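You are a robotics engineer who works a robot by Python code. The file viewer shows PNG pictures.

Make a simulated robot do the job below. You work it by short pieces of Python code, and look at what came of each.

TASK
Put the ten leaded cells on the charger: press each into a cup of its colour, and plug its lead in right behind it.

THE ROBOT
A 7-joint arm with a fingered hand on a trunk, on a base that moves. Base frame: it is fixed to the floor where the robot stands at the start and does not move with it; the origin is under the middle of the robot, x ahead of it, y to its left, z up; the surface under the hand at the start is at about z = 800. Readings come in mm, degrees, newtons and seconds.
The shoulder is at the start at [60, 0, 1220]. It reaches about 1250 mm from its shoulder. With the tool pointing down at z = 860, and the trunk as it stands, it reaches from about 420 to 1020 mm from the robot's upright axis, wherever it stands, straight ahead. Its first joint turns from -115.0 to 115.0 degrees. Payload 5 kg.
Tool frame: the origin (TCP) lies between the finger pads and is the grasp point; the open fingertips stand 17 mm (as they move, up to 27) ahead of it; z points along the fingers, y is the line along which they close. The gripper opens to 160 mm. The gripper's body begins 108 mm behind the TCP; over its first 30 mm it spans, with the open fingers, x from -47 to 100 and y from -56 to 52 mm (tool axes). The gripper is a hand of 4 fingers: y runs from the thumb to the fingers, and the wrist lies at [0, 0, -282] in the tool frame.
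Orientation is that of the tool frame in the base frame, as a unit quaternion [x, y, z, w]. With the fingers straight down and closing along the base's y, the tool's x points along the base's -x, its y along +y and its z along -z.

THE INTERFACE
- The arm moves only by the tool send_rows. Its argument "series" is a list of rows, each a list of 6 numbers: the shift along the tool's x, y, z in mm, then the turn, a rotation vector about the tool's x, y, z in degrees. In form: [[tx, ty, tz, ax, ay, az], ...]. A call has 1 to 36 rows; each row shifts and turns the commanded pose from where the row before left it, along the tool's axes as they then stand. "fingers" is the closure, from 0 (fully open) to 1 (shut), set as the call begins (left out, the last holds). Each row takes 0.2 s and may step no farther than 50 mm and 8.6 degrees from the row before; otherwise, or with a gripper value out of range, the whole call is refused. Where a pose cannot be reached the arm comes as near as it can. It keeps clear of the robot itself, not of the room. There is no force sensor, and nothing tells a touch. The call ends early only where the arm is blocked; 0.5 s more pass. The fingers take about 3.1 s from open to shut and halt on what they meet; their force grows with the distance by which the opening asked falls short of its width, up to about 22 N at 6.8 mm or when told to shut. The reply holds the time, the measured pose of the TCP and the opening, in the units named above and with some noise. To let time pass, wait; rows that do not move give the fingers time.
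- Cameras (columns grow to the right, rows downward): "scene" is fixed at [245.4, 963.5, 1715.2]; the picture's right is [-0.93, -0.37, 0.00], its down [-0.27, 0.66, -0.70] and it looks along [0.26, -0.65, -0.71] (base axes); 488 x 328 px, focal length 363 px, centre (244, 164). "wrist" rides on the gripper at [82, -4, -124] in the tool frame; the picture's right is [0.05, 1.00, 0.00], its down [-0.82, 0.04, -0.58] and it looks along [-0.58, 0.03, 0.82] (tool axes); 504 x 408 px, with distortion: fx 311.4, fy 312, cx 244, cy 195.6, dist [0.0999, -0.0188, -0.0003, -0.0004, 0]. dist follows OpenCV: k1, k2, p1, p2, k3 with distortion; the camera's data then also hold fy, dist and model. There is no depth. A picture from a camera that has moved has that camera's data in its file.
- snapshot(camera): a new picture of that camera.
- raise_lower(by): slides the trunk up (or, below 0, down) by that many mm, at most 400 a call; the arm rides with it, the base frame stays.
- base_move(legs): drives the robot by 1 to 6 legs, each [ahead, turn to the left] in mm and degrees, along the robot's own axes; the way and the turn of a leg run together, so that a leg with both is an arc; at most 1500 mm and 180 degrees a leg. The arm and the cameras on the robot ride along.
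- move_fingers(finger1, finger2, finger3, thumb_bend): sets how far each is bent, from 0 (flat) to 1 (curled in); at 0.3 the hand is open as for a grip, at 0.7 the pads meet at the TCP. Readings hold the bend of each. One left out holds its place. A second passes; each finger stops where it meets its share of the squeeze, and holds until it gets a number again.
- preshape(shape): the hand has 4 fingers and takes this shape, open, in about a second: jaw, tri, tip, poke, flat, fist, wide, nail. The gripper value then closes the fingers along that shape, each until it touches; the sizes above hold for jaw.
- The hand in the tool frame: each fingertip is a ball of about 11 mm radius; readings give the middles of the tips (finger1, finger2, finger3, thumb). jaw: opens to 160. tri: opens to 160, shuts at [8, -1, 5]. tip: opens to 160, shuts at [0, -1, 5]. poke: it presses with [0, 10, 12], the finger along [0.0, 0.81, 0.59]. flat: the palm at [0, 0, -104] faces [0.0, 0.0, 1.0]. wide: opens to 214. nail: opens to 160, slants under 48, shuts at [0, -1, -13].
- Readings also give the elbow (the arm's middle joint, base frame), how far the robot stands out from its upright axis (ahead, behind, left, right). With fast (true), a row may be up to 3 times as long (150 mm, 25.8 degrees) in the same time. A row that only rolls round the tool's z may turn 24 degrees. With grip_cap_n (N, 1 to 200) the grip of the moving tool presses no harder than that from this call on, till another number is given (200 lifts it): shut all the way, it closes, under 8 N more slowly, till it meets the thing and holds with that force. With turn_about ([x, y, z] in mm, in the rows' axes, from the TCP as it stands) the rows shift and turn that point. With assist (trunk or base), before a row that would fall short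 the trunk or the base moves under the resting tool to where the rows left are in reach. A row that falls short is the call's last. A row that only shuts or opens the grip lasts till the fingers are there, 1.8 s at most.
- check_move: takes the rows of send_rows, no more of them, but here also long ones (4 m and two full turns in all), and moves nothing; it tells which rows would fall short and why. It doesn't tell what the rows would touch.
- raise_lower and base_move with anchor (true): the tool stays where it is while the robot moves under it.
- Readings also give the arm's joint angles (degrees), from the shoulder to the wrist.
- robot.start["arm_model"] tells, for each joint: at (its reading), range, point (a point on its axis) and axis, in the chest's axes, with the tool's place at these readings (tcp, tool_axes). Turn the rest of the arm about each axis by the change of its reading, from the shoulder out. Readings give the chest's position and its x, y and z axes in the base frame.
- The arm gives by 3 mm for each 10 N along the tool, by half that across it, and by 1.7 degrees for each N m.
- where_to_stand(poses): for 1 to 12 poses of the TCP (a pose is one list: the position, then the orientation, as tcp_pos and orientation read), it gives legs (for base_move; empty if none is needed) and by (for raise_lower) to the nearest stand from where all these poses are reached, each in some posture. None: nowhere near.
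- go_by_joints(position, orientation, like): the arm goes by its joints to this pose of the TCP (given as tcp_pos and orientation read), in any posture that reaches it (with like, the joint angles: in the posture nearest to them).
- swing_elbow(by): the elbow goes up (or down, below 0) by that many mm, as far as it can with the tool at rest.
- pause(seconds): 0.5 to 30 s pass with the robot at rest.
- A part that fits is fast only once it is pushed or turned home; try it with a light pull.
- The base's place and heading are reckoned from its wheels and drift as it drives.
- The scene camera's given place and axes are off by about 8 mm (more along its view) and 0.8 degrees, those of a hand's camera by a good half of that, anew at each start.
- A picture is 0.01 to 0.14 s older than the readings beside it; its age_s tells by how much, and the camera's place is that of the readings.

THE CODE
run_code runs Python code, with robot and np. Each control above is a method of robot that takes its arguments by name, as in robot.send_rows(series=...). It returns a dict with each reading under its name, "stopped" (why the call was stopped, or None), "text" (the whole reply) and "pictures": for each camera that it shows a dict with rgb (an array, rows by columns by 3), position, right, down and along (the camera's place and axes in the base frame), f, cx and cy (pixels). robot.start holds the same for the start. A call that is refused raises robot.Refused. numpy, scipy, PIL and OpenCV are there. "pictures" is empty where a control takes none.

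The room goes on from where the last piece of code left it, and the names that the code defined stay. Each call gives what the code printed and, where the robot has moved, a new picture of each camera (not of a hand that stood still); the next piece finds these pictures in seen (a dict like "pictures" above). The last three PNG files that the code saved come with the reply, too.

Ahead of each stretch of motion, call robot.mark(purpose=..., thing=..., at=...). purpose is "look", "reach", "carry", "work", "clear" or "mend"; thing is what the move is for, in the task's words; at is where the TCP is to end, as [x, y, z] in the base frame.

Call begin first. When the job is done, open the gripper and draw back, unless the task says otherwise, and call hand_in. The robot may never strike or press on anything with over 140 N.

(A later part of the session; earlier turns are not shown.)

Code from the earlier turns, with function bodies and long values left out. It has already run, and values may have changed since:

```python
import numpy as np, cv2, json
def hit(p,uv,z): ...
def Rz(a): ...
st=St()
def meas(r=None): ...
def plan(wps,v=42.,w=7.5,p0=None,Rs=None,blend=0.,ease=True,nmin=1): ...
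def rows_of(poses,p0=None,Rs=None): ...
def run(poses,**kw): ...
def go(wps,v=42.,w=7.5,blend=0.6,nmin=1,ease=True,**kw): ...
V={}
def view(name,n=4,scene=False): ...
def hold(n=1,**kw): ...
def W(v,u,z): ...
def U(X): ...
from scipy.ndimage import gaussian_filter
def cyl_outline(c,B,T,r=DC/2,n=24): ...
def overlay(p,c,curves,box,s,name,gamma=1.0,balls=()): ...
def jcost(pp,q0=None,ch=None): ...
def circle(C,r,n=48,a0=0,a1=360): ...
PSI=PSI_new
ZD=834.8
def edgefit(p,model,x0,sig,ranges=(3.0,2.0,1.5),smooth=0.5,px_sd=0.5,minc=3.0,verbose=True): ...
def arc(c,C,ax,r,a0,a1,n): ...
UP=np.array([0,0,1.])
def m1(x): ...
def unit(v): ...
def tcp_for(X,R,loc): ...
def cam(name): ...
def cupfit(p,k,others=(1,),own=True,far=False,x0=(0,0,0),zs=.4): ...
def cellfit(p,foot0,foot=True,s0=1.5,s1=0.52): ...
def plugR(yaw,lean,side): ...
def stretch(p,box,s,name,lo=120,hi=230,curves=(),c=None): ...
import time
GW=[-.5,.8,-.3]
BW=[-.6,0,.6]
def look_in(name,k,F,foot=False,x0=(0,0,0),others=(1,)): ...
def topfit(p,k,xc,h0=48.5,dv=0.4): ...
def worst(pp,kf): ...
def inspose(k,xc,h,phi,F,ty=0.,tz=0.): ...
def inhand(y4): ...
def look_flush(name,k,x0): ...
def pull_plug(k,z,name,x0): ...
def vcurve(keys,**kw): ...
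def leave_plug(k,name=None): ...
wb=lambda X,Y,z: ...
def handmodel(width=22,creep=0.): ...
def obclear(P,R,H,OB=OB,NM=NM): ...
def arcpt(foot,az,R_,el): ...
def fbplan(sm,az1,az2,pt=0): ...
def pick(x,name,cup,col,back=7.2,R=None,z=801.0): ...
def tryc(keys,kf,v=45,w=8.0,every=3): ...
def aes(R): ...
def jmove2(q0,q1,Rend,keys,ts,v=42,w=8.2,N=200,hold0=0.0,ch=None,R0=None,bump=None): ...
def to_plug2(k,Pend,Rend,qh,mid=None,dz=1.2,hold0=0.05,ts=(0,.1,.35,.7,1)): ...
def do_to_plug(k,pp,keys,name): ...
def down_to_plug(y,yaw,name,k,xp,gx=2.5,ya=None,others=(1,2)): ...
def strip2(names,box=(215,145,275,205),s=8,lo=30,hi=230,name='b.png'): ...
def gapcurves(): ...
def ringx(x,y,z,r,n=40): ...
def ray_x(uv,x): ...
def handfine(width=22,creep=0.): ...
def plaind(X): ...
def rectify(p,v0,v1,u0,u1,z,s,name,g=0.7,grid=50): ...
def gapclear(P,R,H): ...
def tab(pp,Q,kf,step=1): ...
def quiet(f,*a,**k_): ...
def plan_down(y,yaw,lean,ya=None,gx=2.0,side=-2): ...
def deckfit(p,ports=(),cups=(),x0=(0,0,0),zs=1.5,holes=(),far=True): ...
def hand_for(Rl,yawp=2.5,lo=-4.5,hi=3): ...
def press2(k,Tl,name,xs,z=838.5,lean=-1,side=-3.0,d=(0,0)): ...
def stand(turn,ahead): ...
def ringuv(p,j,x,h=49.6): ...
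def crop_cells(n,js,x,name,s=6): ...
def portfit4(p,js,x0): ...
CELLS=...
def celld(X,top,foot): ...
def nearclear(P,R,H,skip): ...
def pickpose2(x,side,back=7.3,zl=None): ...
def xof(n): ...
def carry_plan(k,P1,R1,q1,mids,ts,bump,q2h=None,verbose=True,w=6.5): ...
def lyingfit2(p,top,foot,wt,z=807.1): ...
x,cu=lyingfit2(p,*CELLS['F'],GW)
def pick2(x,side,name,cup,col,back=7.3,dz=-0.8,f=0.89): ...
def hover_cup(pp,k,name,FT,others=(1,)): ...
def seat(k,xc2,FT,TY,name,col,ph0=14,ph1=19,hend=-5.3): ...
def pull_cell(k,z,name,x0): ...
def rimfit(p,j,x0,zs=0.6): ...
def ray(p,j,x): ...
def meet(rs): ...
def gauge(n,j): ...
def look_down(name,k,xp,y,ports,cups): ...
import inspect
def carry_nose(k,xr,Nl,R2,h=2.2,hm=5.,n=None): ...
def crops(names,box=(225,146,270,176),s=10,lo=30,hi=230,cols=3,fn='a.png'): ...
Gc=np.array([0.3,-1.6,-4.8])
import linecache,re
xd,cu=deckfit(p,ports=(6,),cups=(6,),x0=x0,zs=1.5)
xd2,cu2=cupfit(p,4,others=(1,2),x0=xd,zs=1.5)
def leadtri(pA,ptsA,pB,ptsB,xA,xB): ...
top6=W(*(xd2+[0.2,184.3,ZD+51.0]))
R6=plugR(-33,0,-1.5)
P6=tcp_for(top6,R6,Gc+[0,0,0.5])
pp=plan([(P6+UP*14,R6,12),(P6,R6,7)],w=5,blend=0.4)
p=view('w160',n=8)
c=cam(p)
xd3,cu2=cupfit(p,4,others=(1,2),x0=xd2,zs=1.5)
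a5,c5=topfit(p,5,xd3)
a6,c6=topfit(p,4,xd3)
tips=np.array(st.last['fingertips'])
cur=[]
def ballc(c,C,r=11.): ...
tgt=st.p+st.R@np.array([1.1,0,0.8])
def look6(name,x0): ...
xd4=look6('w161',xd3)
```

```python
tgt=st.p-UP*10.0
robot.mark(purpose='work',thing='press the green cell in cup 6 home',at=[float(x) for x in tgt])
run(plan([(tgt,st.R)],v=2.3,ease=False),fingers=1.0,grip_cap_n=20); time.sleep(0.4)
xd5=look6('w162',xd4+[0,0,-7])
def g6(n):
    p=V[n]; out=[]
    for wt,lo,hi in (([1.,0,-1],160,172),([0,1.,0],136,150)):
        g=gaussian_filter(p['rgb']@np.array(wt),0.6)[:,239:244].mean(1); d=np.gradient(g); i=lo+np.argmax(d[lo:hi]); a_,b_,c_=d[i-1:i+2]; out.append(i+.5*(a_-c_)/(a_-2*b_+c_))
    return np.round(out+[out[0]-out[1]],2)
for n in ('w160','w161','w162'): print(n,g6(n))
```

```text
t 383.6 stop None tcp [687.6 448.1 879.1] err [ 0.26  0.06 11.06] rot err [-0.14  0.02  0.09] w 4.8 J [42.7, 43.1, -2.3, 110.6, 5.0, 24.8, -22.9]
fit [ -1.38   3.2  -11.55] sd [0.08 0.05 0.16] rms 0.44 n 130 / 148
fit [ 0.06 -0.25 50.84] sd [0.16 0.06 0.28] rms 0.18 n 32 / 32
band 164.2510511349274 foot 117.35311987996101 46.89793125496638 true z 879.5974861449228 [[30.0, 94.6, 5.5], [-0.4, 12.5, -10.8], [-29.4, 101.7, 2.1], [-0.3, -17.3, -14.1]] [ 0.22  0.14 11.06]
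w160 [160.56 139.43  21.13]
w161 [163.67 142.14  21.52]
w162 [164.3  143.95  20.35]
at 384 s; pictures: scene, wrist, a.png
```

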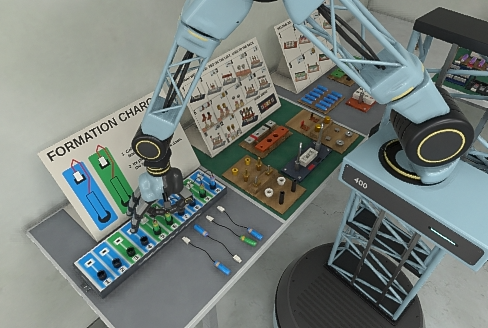

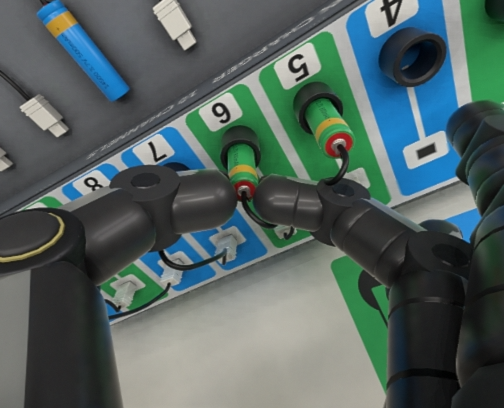

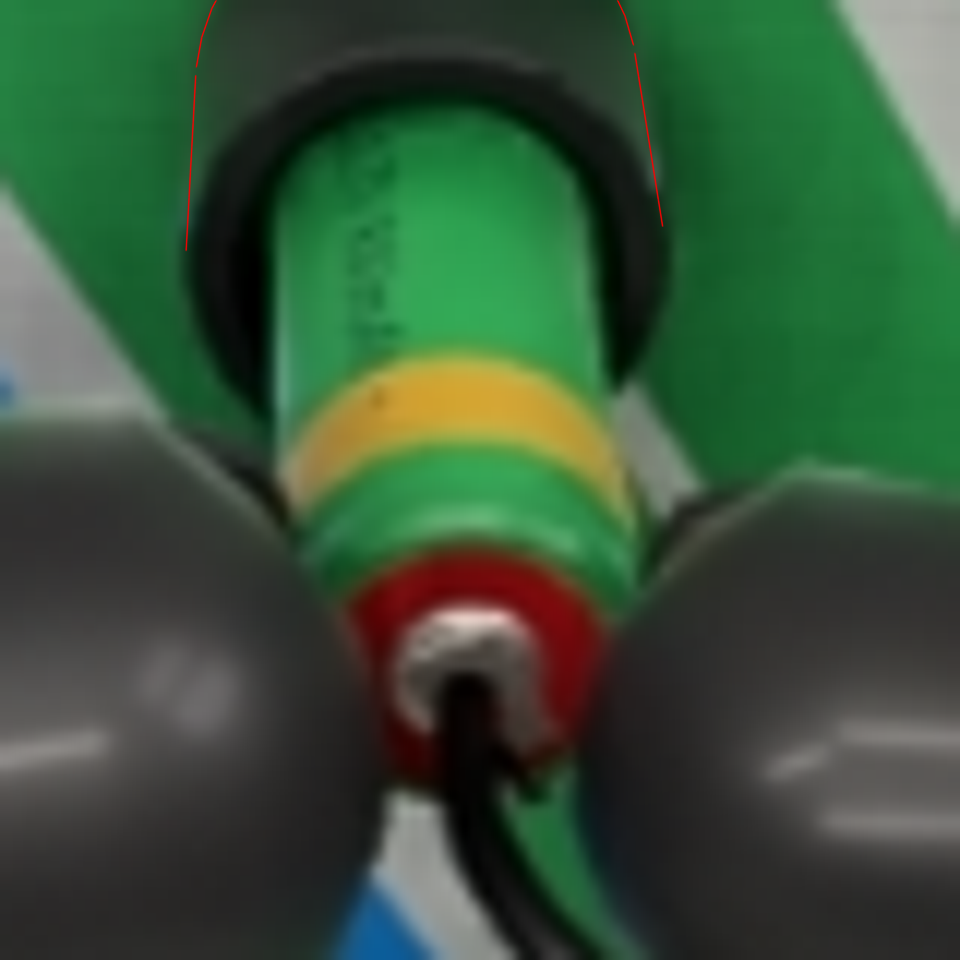

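```python
tgt=st.p+UP*10.3
robot.mark(purpose='work',thing='light pull on the cell in cup 6',at=[float(x) for x in tgt])
go([(tgt,st.R)],v=3.5,ease=False); time.sleep(0.4)
xd6=look6('w163',xd4)
for n in ('w160','w161','w162','w163'): print(n,g6(n))
```

```text
t 384.5 stop None tcp [687.8 449.4 880.8] err [0.46 1.36 2.46] rot err [ 0.06  0.18 -0.16] w 2.2 J [42.7, 42.8, -2.3, 110.7, 5.0, 25.1, -22.9]
fit [-1.12  3.5  -2.19] sd [0.08 0.05 0.16] rms 0.46 n 128 / 148
fit [ 0.05 -0.36 50.58] sd [0.15 0.06 0.28] rms 0.2 n 32 / 32
band 163.23753858678666 foot 117.0956733301282 46.14186525665846 true z 880.5308089498627 [[30.0, 94.6, 5.5], [-0.4, 12.2, -11.0], [-29.7, 95.8, 5.1], [0.5, -16.5, -12.9]] [0.01 1.44 2.46]
w160 [160.56 139.43  21.13]
w161 [163.67 142.14  21.52]
w162 [164.3  143.95  20.35]
w163 [163.28 143.09  20.19]
at 384 s; pictures: scene, wrist, a.png
```

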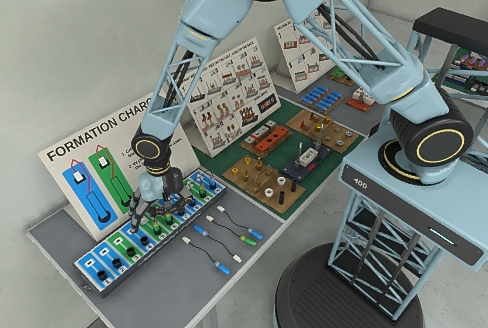

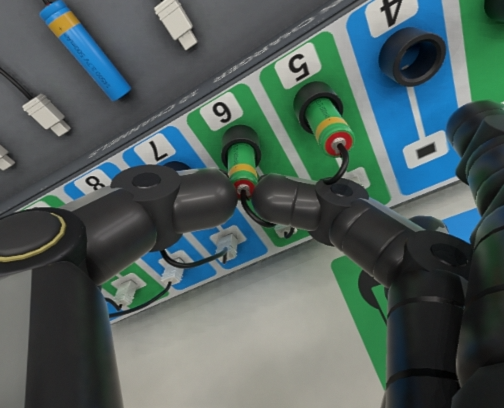

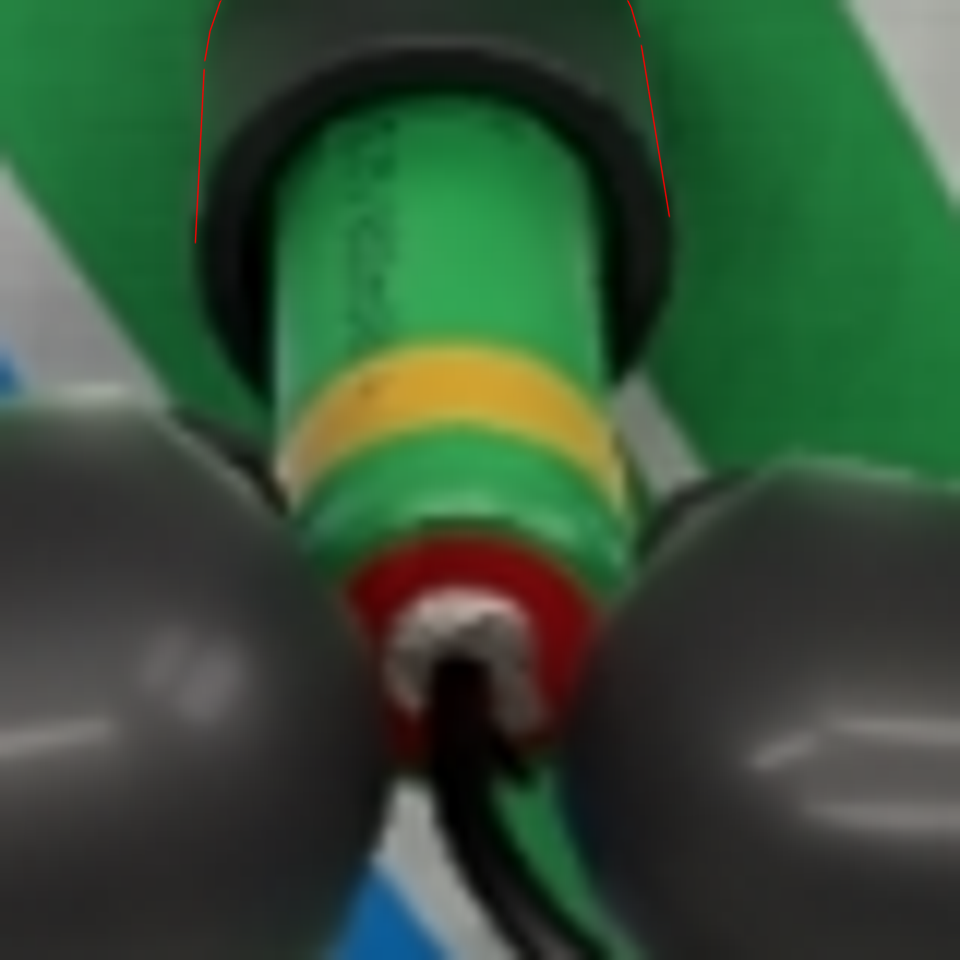

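```python
k=6; side=10
xE=xof('E')+[0,2,0]; Pg,Rg=pickpose2(xE,side,back=8); g=U(Pg); a=U(st.p); print(g,xE,nearclear(Pg,Rg,handfine(18),('E','F')))
keys=[[*a,147,1.5,0],[a[0]-1,a[1],905,146,1.5,0],[-20,186,930,128,3,0],[-75,186,940,80,6,0],[-165,g[1],885,xE[2]+14,side,0],[g[0],g[1],g[2]+27,xE[2],side,0]]
pp=vcurve(keys,v=45,w=8.3); cst,E,Q=jcost(pp); print(len(pp),round(cst),E,np.round(Q[-1]),worst(pp[3:],5))
tab(pp,Q,5)
print(robot.check_move(series=rows_of(pp))['text'][:200])
```

```text
[-187.94  180.66  802.28] [-180.    184.      1.12] {'D': 68.8, 'C': 12.7, 'B': 21.4, 'table': 2.6, 'spare': 26.6, 'post': 155.3, 'ring': 155.2, 'board': 129.8, 'deck': 99.6}
20 1278 0.00016210562184261292 [ -5.  53. -38. 123.  52.  31.  99.] {'sign': (91, 0), 'b2': (288, 7), 'b3': (760, 11), 'leads': (16, 0), 'cups': (81, 0), 'deck': (99, 0), 'table': (28, 16), 'posts': (306, 13)}
0 [ -1. 189. 896.] [ 42.  41.  -3. 111.   5.  26. -22.] el 0 sig -2 azx 147 -21 leads
1 [ -7. 188. 921.] [ 40.  38.  -5. 113.   7.  27. -17.] el 0 sig -2 azx 140 4 leads
2 [-16. 186. 928.] [ 38.  37.  -7. 114.  10.  27. -11.] el 0 sig -3 azx 132 12 leads
3 [-24. 186. 932.] [ 35.  36.  -9. 116.  12.  26.  -4.] el 0 sig -3 azx 124 16 leads
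4 [-33. 186. 934.] [ 32.  36. -12. 117.  14.  25.   3.] el 0 sig -4 azx 116 19 leads
5 [-42. 186. 937.] [ 29.  35. -15. 118.  16.  24.  10.] el 0 sig -4 azx 108 24 leads
6 [-51. 186. 938.] [ 25.  35. -18. 119.  18.  24.  17.] el 0 sig -5 azx 100 30 leads
7 [-60. 186. 939.] [ 22.  35. -21. 120.  20.  24.  24.] el 0 sig -5 azx 92 35 leads
8 [-70. 186. 940.] [ 18.  35. -24. 121.  22.  24.  31.] el 0 sig -6 azx 84 38 leads
9 [-80. 186. 940.] [ 14.  35. -27. 122.  24.  25.  39.] el 0 sig -6 azx 76 39 leads
10 [-90. 186. 938.] [ 10.  36. -30. 123.  26.  25.  46.] el 0 sig -7 azx 68 39 leads
11 [-101.  185.  935.] [  7.  37. -33. 123.  28.  26.  53.] el 0 sig -7 azx 60 37 leads
12 [-111.  184.  929.] [  3.  39. -36. 123.  31.  27.  60.] el 0 sig -8 azx 52 33 leads
13 [-122.  183.  923.] [  0.  40. -38. 124.  33.  28.  68.] el 0 sig -9 azx 44 28 leads
14 [-134.  182.  914.] [ -2.  42. -40. 124.  36.  29.  74.] el 0 sig -9 azx 36 32 leads
15 [-145.  181.  904.] [ -4.  44. -41. 124.  38.  30.  81.] el 0 sig -10 azx 28 47 leads
16 [-157.  181.  893.] [ -5.  46. -42. 124.  41.  32.  87.] el 0 sig -10 azx 20 69 leads
17 [-169.  181.  878.] [ -6.  48. -42. 124.  45.  33.  93.] el 0 sig -10 azx 12 77 table
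18 [-183.  181.  844.] [ -5.  51. -39. 124.  50.  32.  97.] el 0 sig -10 azx 4 43 table
19 [-188.  181.  829.] [ -5.  53. -38. 123.  52.  31.  99.] el 0 sig -10 azx 1 28 table
every row is in reach
fingertips at the last pose, as now bent (base frame): [[508.0, 401.0, 843.0], [503.0, 490.0, 845.0], [450.0, 416.0, 843.0], [512.0, 517.0, 842.0]]
at 384 s; pictures: scene, wrist
```

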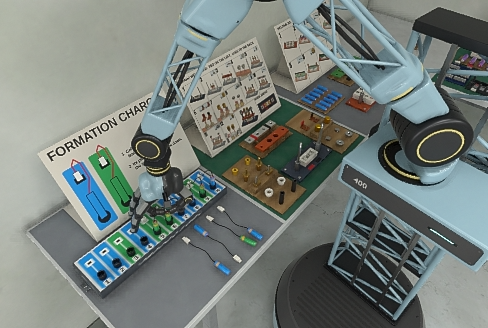

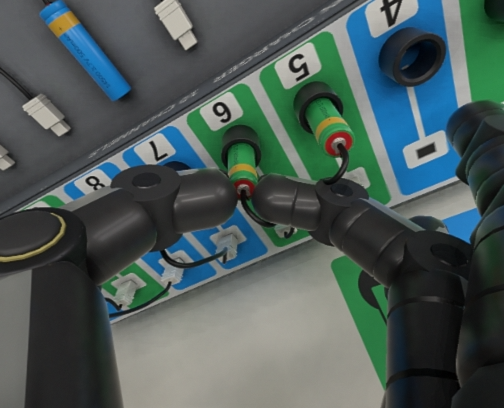

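```python
robot.mark(purpose='clear',thing='cell in cup 6',at=[float(x) for x in pp[1][0]])
run([(st.p.copy(),st.R)]*5,fingers=0.86,grip_cap_n=5); assert st.last['width']>19
p=view('w164',n=8); print('band-rim',g6('w164'))
x_,cu2=cupfit(p,4,others=(1,2),x0=xd4,zs=2.0); a5,c5=topfit(p,5,x_); a6,c6=topfit(p,4,x_)
assert g6('w164')[2]<20.7
robot.mark(purpose='reach',thing='blue cell for cup 4',at=[float(x) for x in Pg])
run(pp); time.sleep(0.5)
p=view('w165',n=6,scene=True); c=cam(p)
x,cu=lyingfit2(p,*CELLS['E'],BW); print(x)
overlay(p,c,cu,(100,0,400,300),3,'a.png',0.7)
```

```text
t 386.2 stop None tcp [688.  449.4 881.1] err [0.66 1.36 2.76] rot err [-0.09  0.13 -0.01] w 23.4 J [42.8, 42.9, -2.3, 110.7, 5.0, 25.0, -22.9]
band-rim [162.88 142.18  20.7 ]
fit [-1.26  3.44 -2.64] sd [0.07 0.05 0.15] rms 0.38 n 128 / 148
fit [ 0.2  -0.28 50.44] sd [0.34 0.07 0.58] rms 0.11 n 32 / 32
fit [ 0.15  0.02 49.6 ] sd [0.35 0.19 0.61] rms 0.2 n 32 / 32
Traceback (most recent call last):
  File "code294", line 5, in <module>
    assert g6('w164')[2]<20.7
           ^^^^^^^^^^^^^^^^^^
AssertionError
at 386 s; pictures: scene, wrist
```

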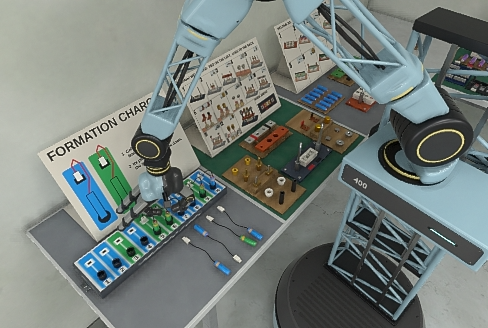

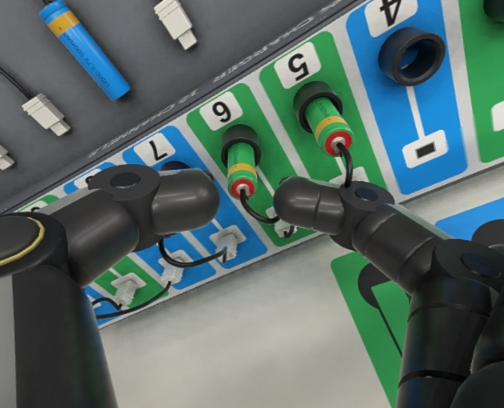

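```python
def toprayu(p,j,x):
    X,cv_=ringuv(p,j,x); c=cam(p); o=U(c['position'])-x-[0,46*j,ZD]; d=unit(U(X)-U(c['position'])); return o,d
XS={}
for n in ('w159','w160','w161','w162','w163','w164'):
    XS[n]=quiet(cupfit,V[n],4,others=(1,2),x0=xd4+([0,0,-8] if n=='w162' else [0,0,0]),zs=2.0)[0]
for n in ('w153','w154','w155','w157','w158'):
    XS[n]=quiet(deckfit,V[n],ports=(6,7),cups=(6,),x0=np.array([-1.5,2.2,-2.5]),zs=2.0)[0]
for j in (5,4):
    for n in XS:
        try:
            o,d=toprayu(V[n],j,XS[n]); t=(49.6-o[2])/d[2]; X=o+d*t
            t2=-(o[:2]@d[:2])/(d[:2]@d[:2]); Y=o+d*t2
            print(j,n,np.round(XS[n],1),'at h49.6',np.round(X[:2],2),'closest to axis',np.round(Y,2),'dir',np.round(d,2))
        except Exception as ex: print(j,n,ex)
crops(['w160','w161','w162','w163','w164'],box=(215,115,270,205),s=6,lo=10,hi=230,cols=5)
```

```text
5 w159 [-0.6  3.2 -2.7] at h49.6 [ 0.82 -0.3 ] closest to axis [ 0.01 -0.32 51.43] dir [ 0.4   0.01 -0.91]
5 w160 [-1.9  3.  -3.3] at h49.6 [ 0.82 -0.29] closest to axis [ 0.05 -0.39 50.9 ] dir [ 0.51  0.06 -0.86]
5 w161 [-1.6  3.4 -3.2] at h49.6 [ 0.67 -0.31] closest to axis [ 0.05 -0.39 50.63] dir [ 0.52  0.06 -0.85]
5 w162 [ -1.4   3.2 -11.6] at h49.6 [ 0.82 -0.16] closest to axis [ 0.03 -0.26 50.88] dir [ 0.52  0.06 -0.85]
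5 w163 [-1.1  3.5 -2.2] at h49.6 [ 0.65 -0.28] closest to axis [ 0.04 -0.35 50.59] dir [ 0.52  0.06 -0.85]
5 w164 [-1.3  3.4 -2.6] at h49.6 [ 0.68 -0.22] closest to axis [ 0.04 -0.3  50.66] dir [ 0.52  0.06 -0.85]
5 w153 [-1.2  2.9 -3.1] at h49.6 [ 1.11 -0.66] closest to axis [ 0.9  -0.87 51.32] dir [ 0.12  0.12 -0.99]
5 w154 [-0.9  3.2 -3.7] at h49.6 [ 1.01 -0.59] closest to axis [ 0.81 -0.79 51.17] dir [ 0.13  0.13 -0.98]
5 w155 [-1.3  3.1 -5.2] at h49.6 [ 1.03 -0.8 ] closest to axis [ 0.94 -0.89 50.31] dir [ 0.12  0.13 -0.98]
5 w157 [-0.7  3.2 -2.1] at h49.6 [ 1.22 -0.47] closest to axis [ 0.65 -0.89 52.06] dir [ 0.22  0.16 -0.96]
5 w158 [-0.7  2.1 -4.2] at h49.6 [ 1.17 -0.74] closest to axis [ 0.69 -1.05 51.71] dir [ 0.22  0.14 -0.96]
4 w159 [-0.6  3.2 -2.7] at h49.6 [1.14 0.45] closest to axis [ 0.52  0.83 50.99] dir [ 0.39 -0.25 -0.89]
4 w160 [-1.9  3.  -3.3] at h49.6 [1.46 0.4 ] closest to axis [ 0.46  0.9  51.28] dir [ 0.5  -0.25 -0.83]
4 w161 [-1.6  3.4 -3.2] at h49.6 [ 1.14 -0.05] closest to axis [ 0.22  0.42 51.12] dir [ 0.5  -0.26 -0.83]
4 w162 [ -1.4   3.2 -11.6] at h49.6 [0.45 0.41] closest to axis [ 0.26  0.51 49.92] dir [ 0.51 -0.26 -0.82]
4 w163 [-1.1  3.5 -2.2] at h49.6 [ 0.06 -0.01] closest to axis [ 0.01  0.02 49.68] dir [ 0.5  -0.26 -0.83]
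4 w164 [-1.3  3.4 -2.6] at h49.6 [0.16 0.02] closest to axis [ 0.04  0.08 49.79] dir [ 0.5  -0.26 -0.83]
4 w153 [-1.2  2.9 -3.1] at h49.6 [ 1.15 -0.22] closest to axis [ 0.95  0.34 51.25] dir [ 0.11 -0.32 -0.94]
4 w154 [-0.9  3.2 -3.7] at h49.6 [ 1.12 -0.12] closest to axis [ 0.93  0.36 51.03] dir [ 0.12 -0.32 -0.94]
4 w155 [-1.3  3.1 -5.2] at h49.6 [ 1.26 -0.3 ] closest to axis [ 1.03  0.36 51.48] dir [ 0.12 -0.33 -0.94]
4 w157 [-0.7  3.2 -2.1] at h49.6 [1.28 0.21] closest to axis [ 0.99  0.64 50.8 ] dir [ 0.21 -0.33 -0.92]
4 w158 [-0.7  2.1 -4.2] at h49.6 [ 1.3  -0.37] closest to axis [ 0.78  0.48 51.88] dir [ 0.21 -0.34 -0.92]
at 386 s; pictures: a.png
```

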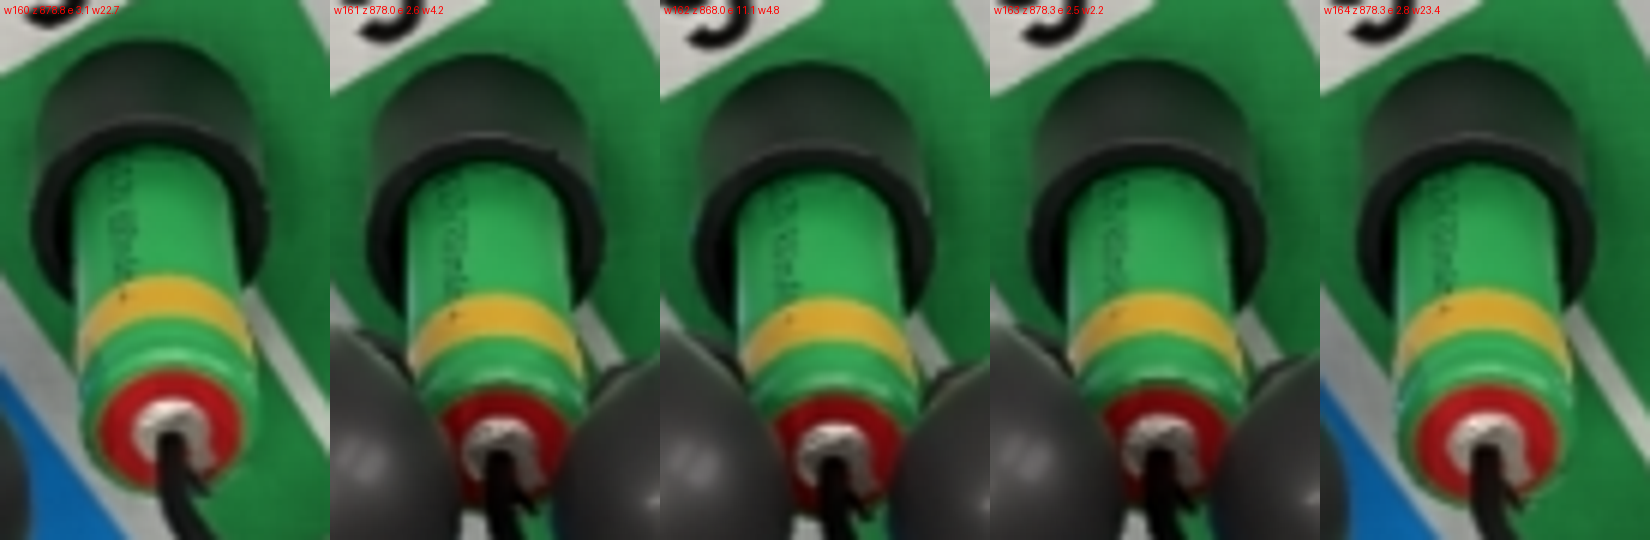

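```python
robot.mark(purpose='reach',thing='blue cell for cup 4',at=[float(x) for x in Pg])
run(pp); time.sleep(0.5)
p=view('w165',n=6,scene=True); c=cam(p)
x,cu=lyingfit2(p,*CELLS['E'],BW); print(x)
overlay(p,c,cu,(100,0,400,300),3,'a.png',0.7)
```

```text
t 390.7 stop None tcp [505.2 500.2 830.6] err [-0.89  2.14  1.32] rot err [0.15 0.08 0.02] w 23.5 J [-4.6, 52.3, -37.9, 123.3, 51.7, 31.1, 99.6]
fit [-183.17  184.15    0.85] sd [0.21 0.27 0.53] rms 0.62 n 33 / 52
[-183.17  184.15    0.85]
at 391 s; pictures: scene, wrist, a.png
```

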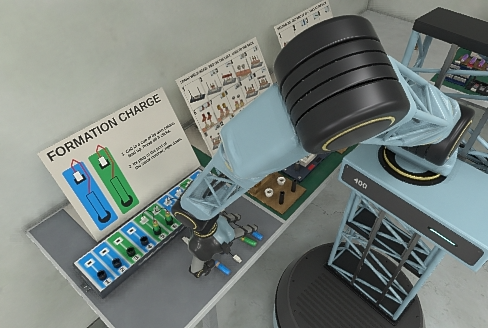

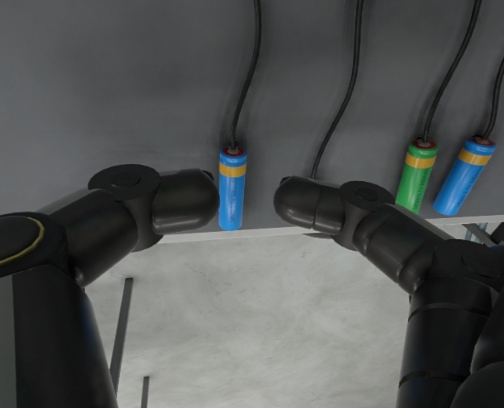

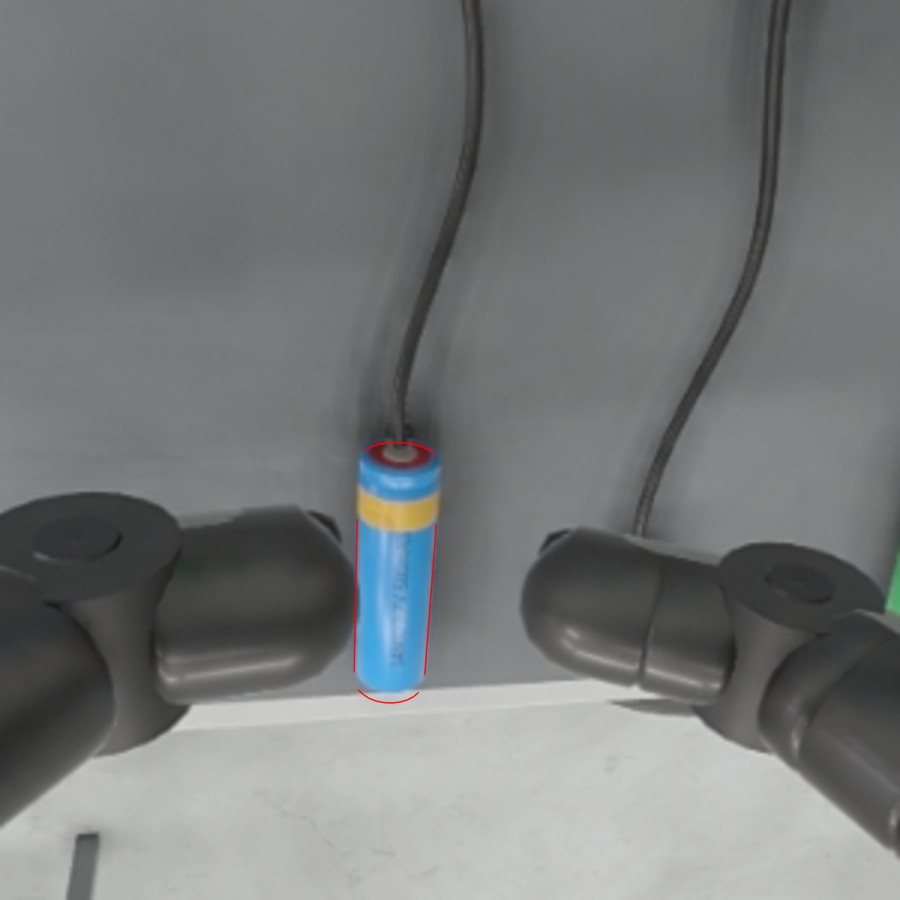

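```python
for z in (807.1,805,803):
    x_,cu=lyingfit2(p,*CELLS['E'],BW,z=z); print(z,x_)
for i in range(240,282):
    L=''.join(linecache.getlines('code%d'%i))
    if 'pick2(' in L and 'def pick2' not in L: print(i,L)
```

```text
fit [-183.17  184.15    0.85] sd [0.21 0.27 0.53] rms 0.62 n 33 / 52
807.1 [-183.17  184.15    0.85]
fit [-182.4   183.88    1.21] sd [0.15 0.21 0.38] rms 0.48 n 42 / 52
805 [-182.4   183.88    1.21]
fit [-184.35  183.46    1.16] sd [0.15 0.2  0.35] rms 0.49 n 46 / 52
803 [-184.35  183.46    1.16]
at 391 s; pictures: none, as the robot has not moved
```

```python
def lyingfit3(p,x0,wt,z0=805.,zs=1.5):
    c=cam(p)
    def m(x):
        ax=Rz(PSI+x[2])[:,0]; T=W(x[0],x[1],x[3]); B=T-ax*49.5
        Ls=cyl_outline(c,B+ax*2,T-ax*12,7.1,16); out=[(c,Ls[0],None,wt),(c,Ls[1],None,wt)]
        for E_,sg in ((B,-1),(T,1)):
            vis_=(c['position']-E_)@(ax*sg)>0
            out.append((c,arc(c,E_,ax,6.9,120,240,10) if vis_ else arc(c,E_,ax,6.9,-60,60,10),None,wt))
        return out
    x=edgefit(p,m,[*x0[:3],z0],[3,3,5,zs],ranges=(2.5,2,1.5)); return x,[X for _,X,_,_ in m(x)]
x3,cu=lyingfit3(p,[-182.4,183.9,1.2],BW)
T=W(x3[0],x3[1],x3[3]); ax=Rz(PSI+x3[2])[:,0]
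overlay(p,c,cu+[arc(c,T,ax,5.55,0,360,36),arc(c,T,ax,7.1,0,360,36)],(190,130,280,240),10,'a.png',0.7)
print(V['w135']['cmd'][0],U(V['w135']['cmd'][0]))
xF,cu=lyingfit3(V['w135'],[-178.1,242,2],GW); print(xF)
```

```text
fit [-186.34  183.07    1.23  800.69] sd [0.45 0.22 0.32 0.56] rms 0.37 n 49 / 52
[526.14 550.45 828.88] [-185.14  236.68  828.88]
fit [-183.75  241.31    2.79  800.33] sd [0.53 0.22 0.33 0.65] rms 0.37 n 43 / 52
[-183.75  241.31    2.79  800.33]
at 391 s; pictures: a.png
```

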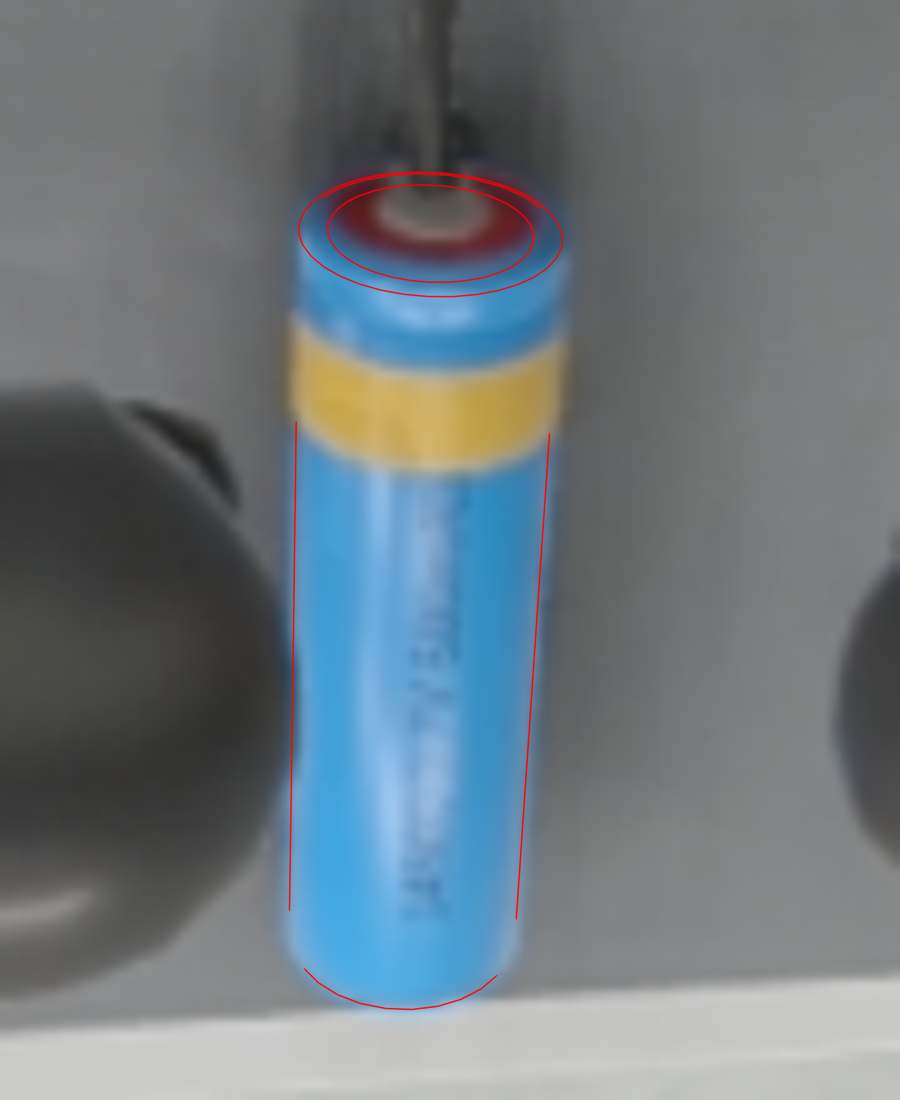

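```python
def lyingfit4(p,x0,wt,z0=805.5,zs=1.5):
    c=cam(p)
    def m(x):
        ax=Rz(PSI+x[2])[:,0]; T=W(x[0],x[1],x[3]); B=T-ax*49.5
        Ls=cyl_outline(c,B+ax*2,T-ax*12,7.1,16); out=[(c,Ls[0],None,wt),(c,Ls[1],None,wt)]
        out.append((c,arc(c,B,ax,6.9,-60,60,10),None,wt))
        out.append((c,arc(c,T,ax,5.55,-70,70,14),None,[.6,-.3,-.3]))
        return out
    x=edgefit(p,m,[*x0[:3],z0],[3,3,5,zs],ranges=(2.0,1.5,1.2)); return x,[X for _,X,_,_ in m(x)]
h=U(hit(c,np.array([232.9,150.8]),805.5)); print(h)
x4,cu=lyingfit4(p,[h[0],h[1],1.2],BW)
overlay(p,c,cu,(190,130,280,240),10,'a.png',0.7)
xF,cuF=lyingfit4(V['w135'],[-178.1,242,2.8],GW); print(x4,xF)
print(quiet(cellfit,V['w136'],[-43.3,-2.3,-3.6],foot=True)[0])
```

```text
[-182.69  183.87  805.5 ]
fit [-184.24  183.39    1.06  802.89] sd [0.3  0.15 0.22 0.46] rms 0.37 n 56 / 56
fit [-181.39  241.63    2.55  802.85] sd [0.31 0.14 0.23 0.48] rms 0.31 n 48 / 56
[-184.24  183.39    1.06  802.89] [-181.39  241.63    2.55  802.85]
[-45.21  -1.69  -2.93  -0.     0.  ]
at 391 s; pictures: a.png
```

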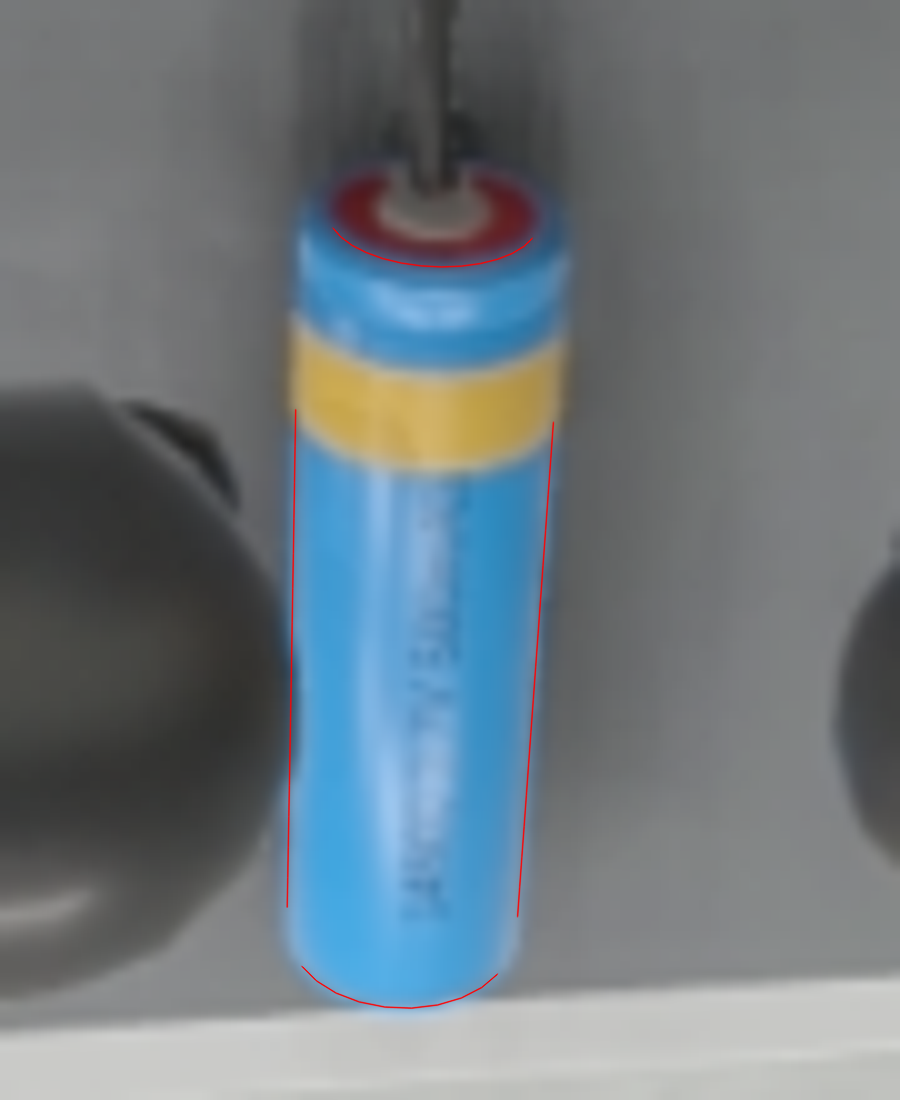

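```python
x=np.array([-184.24,183.7,1.06])
y=pick2(x,10,'w166',4,'blue',back=5.5,dz=-1.5); print(y)
```

```text
t 391.9 stop None tcp [504.4 498.6 804.3] err [0.05 0.23 3.52] rot err [ 0.14 -0.01 -0.3 ] w 17.1 J [-2.5, 54.6, -34.8, 122.6, 54.2, 28.6, 97.7]
t 393.2 stop None tcp [504.5 498.7 804. ] err [0.15 0.33 3.22] rot err [ 0.14 -0.01 -0.3 ] w 7.4 J [-2.4, 54.7, -34.8, 122.6, 54.2, 28.6, 97.7]
t 394.3 stop None tcp [505.8 499.3 828. ] err [1.45 0.93 3.22] rot err [ 0.13 -0.02 -0.17] w 7.1 J [-4.2, 52.5, -37.3, 123.3, 52.0, 30.7, 99.3]
fit [-44.54  -1.78  -2.29   0.     0.01] sd [0.47 0.08 0.41 0.   0.01] rms 0.24 n 67 / 68
[[29.8, 100.7, 1.6], [-0.2, 13.5, -12.4], [-30.5, 106.0, -1.2], [0.5, -16.9, -13.9]]
[-44.54  -1.78  -2.29   0.     0.01]
at 394 s; pictures: scene, wrist, a.png
```

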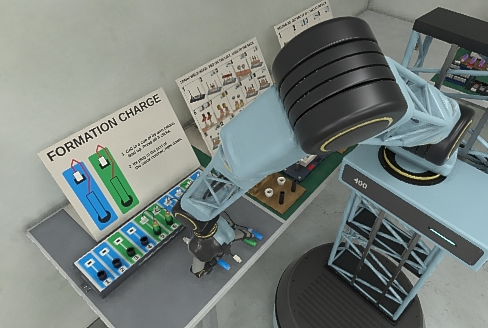

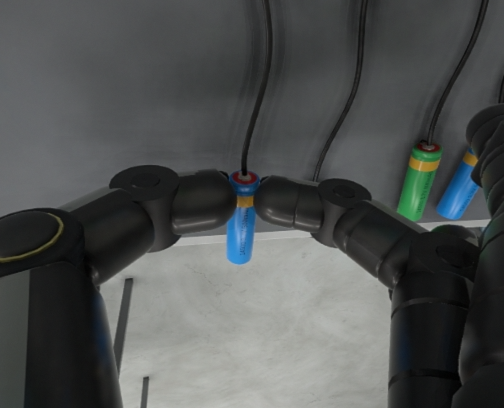

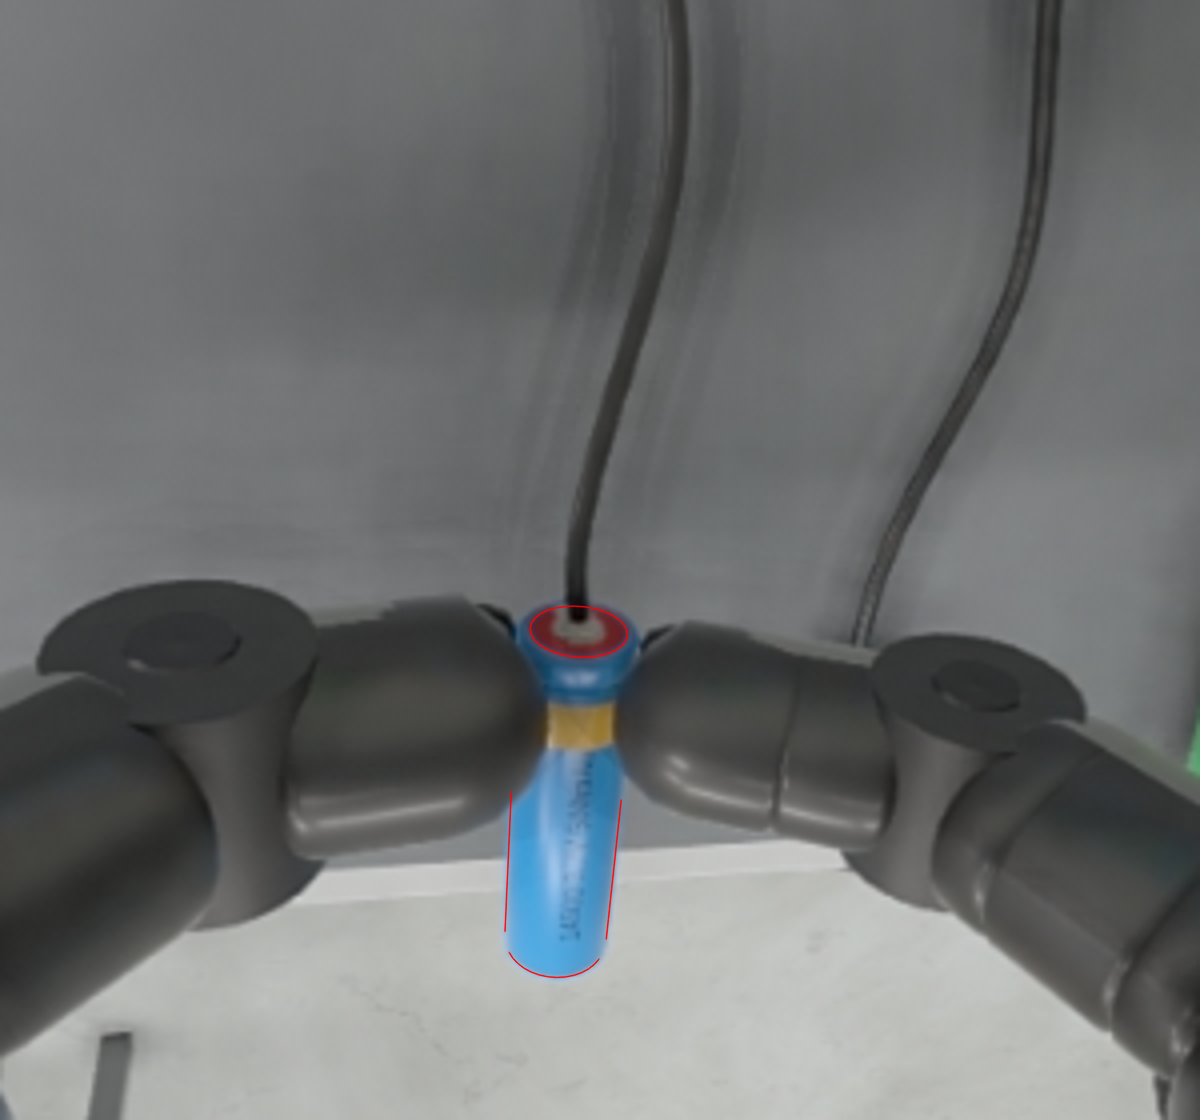

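```python
FT=y[:3].copy(); TY=y[3]; q1=np.array(st.last['joint angles']); a=U(st.p)
mids=[(-168,208,888),(-122,258,955),(-48,278,970)]
for b in ([0,0,0,0,-10,-12,-7],[0,0,0,0,-10,-12,-4],[0,0,0,0,-10,-12,0]):
    pp,Q=carry_plan(k,st.p.copy(),st.R,q1,mids,[0,.2,.48,.8,1],b,q2h=[-7,70,-26,110,100,-66,84])
pp,Q=carry_plan(k,st.p.copy(),st.R,q1,mids,[0,.2,.48,.8,1],[0,0,0,0,-10,-12,-7],q2h=[-7,70,-26,110,100,-66,84])
tab(pp,Q,5); print(robot.check_move(series=rows_of(pp))['text']) 
```

```text
[0, 0, 0, 0, -10, -12, -7] 18 1272 0.0 J4 135.0 step 8.0 end [-19.  78. -40. 104. 115. -54.  73.] sig -49.0 -4.0 at76 -39.0
[0, 0, 0, 0, -10, -12, -4] 18 1243 0.0 J4 135.0 step 8.0 end [-18.  77. -39. 104. 114. -55.  74.] sig -43.0 -3.0 at76 -33.0
[0, 0, 0, 0, -10, -12, 0] 18 1220 0.0 J4 135.0 step 7.0 end [-17.  76. -38. 104. 112. -56.  75.] sig -34.0 -1.0 at76 -24.0
[0, 0, 0, 0, -10, -12, -7] 18 1272 0.0 J4 135.0 step 8.0 end [-19.  78. -40. 104. 115. -54.  73.] sig -49.0 -4.0 at76 -39.0
0 [-188.  183.  832.] [ -5.  51. -37. 125.  53.  28.  98.] el 2 sig -9 azx 2 31 table
1 [-183.  190.  850.] [ -7.  48. -37. 128.  55.  21.  95.] el 7 sig -7 azx 5 50 table
2 [-177.  197.  866.] [ -8.  45. -36. 130.  56.  14.  93.] el 13 sig -5 azx 7 67 table
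3 [-171.  205.  882.] [ -9.  43. -35. 132.  57.   7.  91.] el 18 sig -4 azx 10 83 table
4 [-164.  214.  897.] [-11.  42. -34. 133.  57.  -0.  90.] el 24 sig -4 azx 13 96 table
5 [-156.  225.  913.] [-13.  41. -34. 134.  57.  -7.  90.] el 30 sig -5 azx 15 96 leads
6 [-147.  237.  929.] [-16.  41. -35. 135.  57. -13.  90.] el 36 sig -6 azx 18 96 leads
7 [-137.  248.  944.] [-19.  43. -37. 135.  59. -17.  90.] el 42 sig -8 azx 21 99 leads
8 [-125.  257.  953.] [-22.  46. -39. 134.  61. -22.  89.] el 48 sig -11 azx 24 103 leads
9 [-112.  261.  959.] [-25.  50. -41. 133.  65. -25.  88.] el 54 sig -16 azx 27 101 leads
10 [-97. 266. 963.] [-27.  55. -43. 131.  71. -28.  87.] el 59 sig -22 azx 31 93 leads
11 [-81. 270. 967.] [-28.  60. -44. 128.  78. -31.  85.] el 64 sig -28 azx 34 85 leads
12 [-65. 274. 969.] [-29.  64. -45. 125.  85. -34.  82.] el 70 sig -34 azx 36 77 leads
13 [-50. 278. 970.] [-28.  68. -45. 121.  93. -38.  79.] el 75 sig -39 azx 37 69 leads
14 [-36. 279. 967.] [-26.  71. -44. 117. 100. -42.  77.] el 80 sig -43 azx 37 58 leads
15 [-21. 278. 956.] [-23.  74. -42. 112. 107. -47.  75.] el 84 sig -49 azx 39 41 leads
16 [ -6. 275. 941.] [-20.  77. -41. 106. 113. -52.  74.] el 88 sig -55 azx 40 22 leads
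17 [  0. 274. 935.] [-19.  78. -40. 104. 115. -54.  73.] el 90 sig -27 azx 10 14 leads
every row is in reach
fingertips at the last pose, as now bent (base frame): [[657.0, 446.0, 967.0], [696.0, 526.0, 937.0], [652.0, 443.0, 907.0], [712.0, 552.0, 938.0]]
at 394 s; pictures: scene, wrist
```

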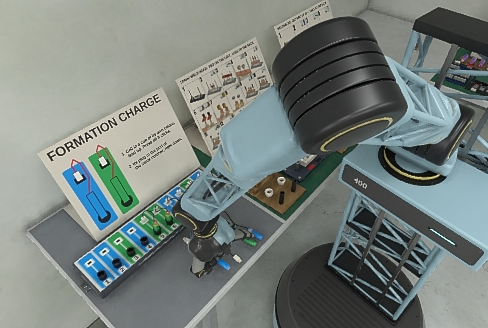

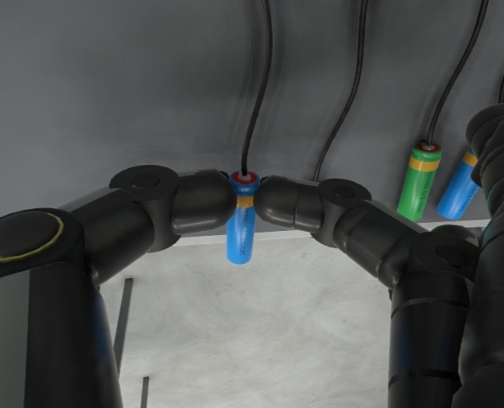

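```python
pp,Q=carry_plan(k,st.p.copy(),st.R,q1,mids,[0,.2,.48,.8,1],[0,0,0,0,-10,-12,-5],q2h=[-7,70,-26,110,100,-66,84])
assert 'every row is in reach' in robot.check_move(series=rows_of(pp))['text']
xc,y=hover_cup(pp,k,'w167',FT)
```

```text
[0, 0, 0, 0, -10, -12, -5] 18 1251 0.0 J4 135.0 step 8.0 end [-18.  77. -40. 104. 114. -55.  74.] sig -45.0 -4.0 at76 -35.0
t 398.4 stop None tcp [715.1 527.9 938.5] err [ 1.38 -0.54  3.5 ] rot err [-0.04  0.1  -0.05] w 5.8 J [-17.7, 77.1, -39.4, 104.1, 113.4, -54.8, 74.0]
fit [-2.22  4.66 -3.18] sd [0.18 0.05 0.28] rms 0.37 n 111 / 112
fit [-44.12  -1.61  -1.99   0.     0.01] sd [0.41 0.1  0.4  0.   0.01] rms 0.35 n 61 / 68
[-44.12  -1.61  -1.99   0.     0.01]
at 399 s; pictures: scene, wrist, a.png
```

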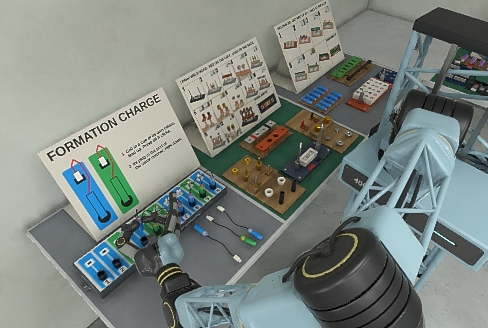

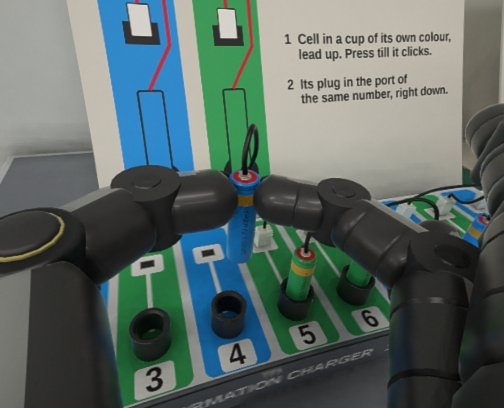

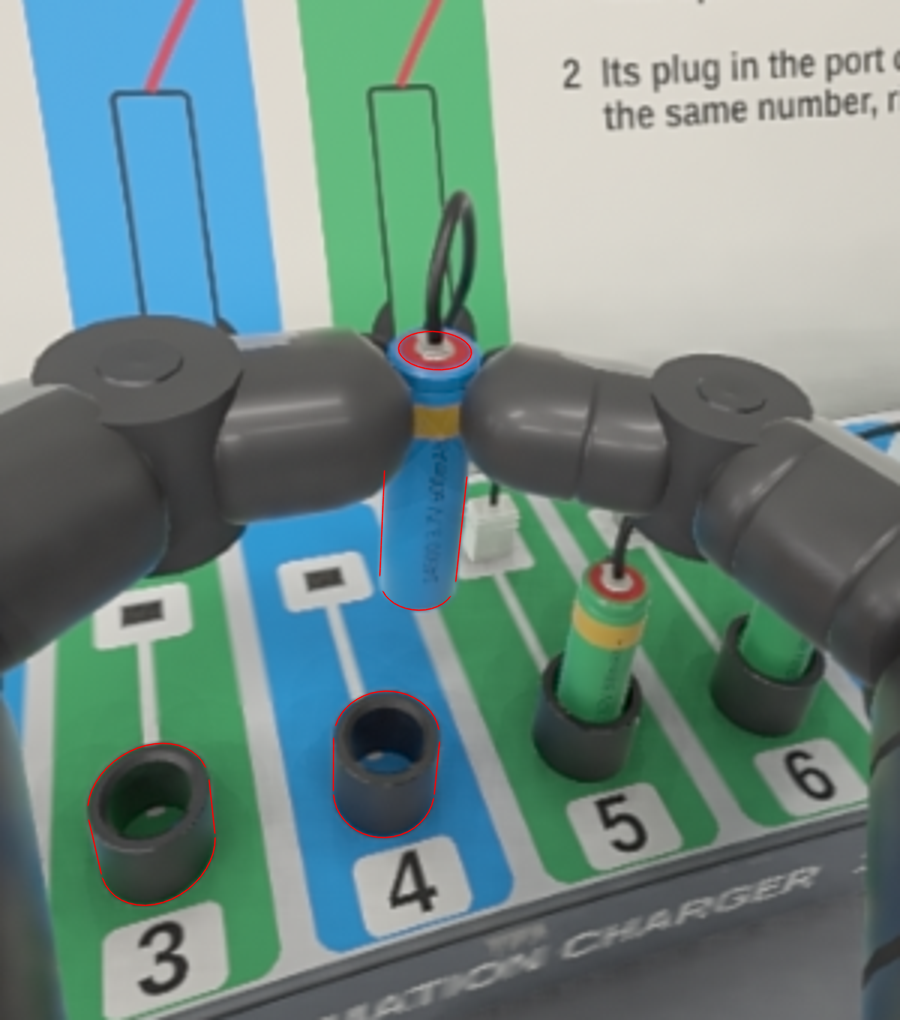

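```python
FT=np.array([-44.3,-1.7,-2.2]); TY=float(y[3]); print(y)
go([inspose(k,xc,36,14,FT,TY)+(14,),inspose(k,xc+[0,0,0.5],20.5,14,FT,TY)+(9,)],w=5); time.sleep(0.4)
xc2,y=look_in('w168',k,FT,x0=xc); print(y)
```

```text
[-44.12  -1.61  -1.99   0.     0.01]
t 400.7 stop None tcp [716.  533.9 898.8] err [1.27 0.9  1.87] rot err [0.06 0.12 0.09] w 5.8 J [-18.1, 81.1, -38.5, 102.7, 111.4, -53.7, 78.0]
fit [-1.11  3.45 -3.05] sd [0.19 0.05 0.24] rms 0.38 n 92 / 92
fit [-44.29  -1.55  -1.96   0.     0.01] sd [0.41 0.12 0.6  0.   0.01] rms 0.37 n 47 / 54
foot rel deck [-0.91  1.   20.88] with F [-1.11  1.2  20.87]
[-44.29  -1.55  -1.96   0.     0.01]
at 401 s; pictures: scene, wrist, a.png
```

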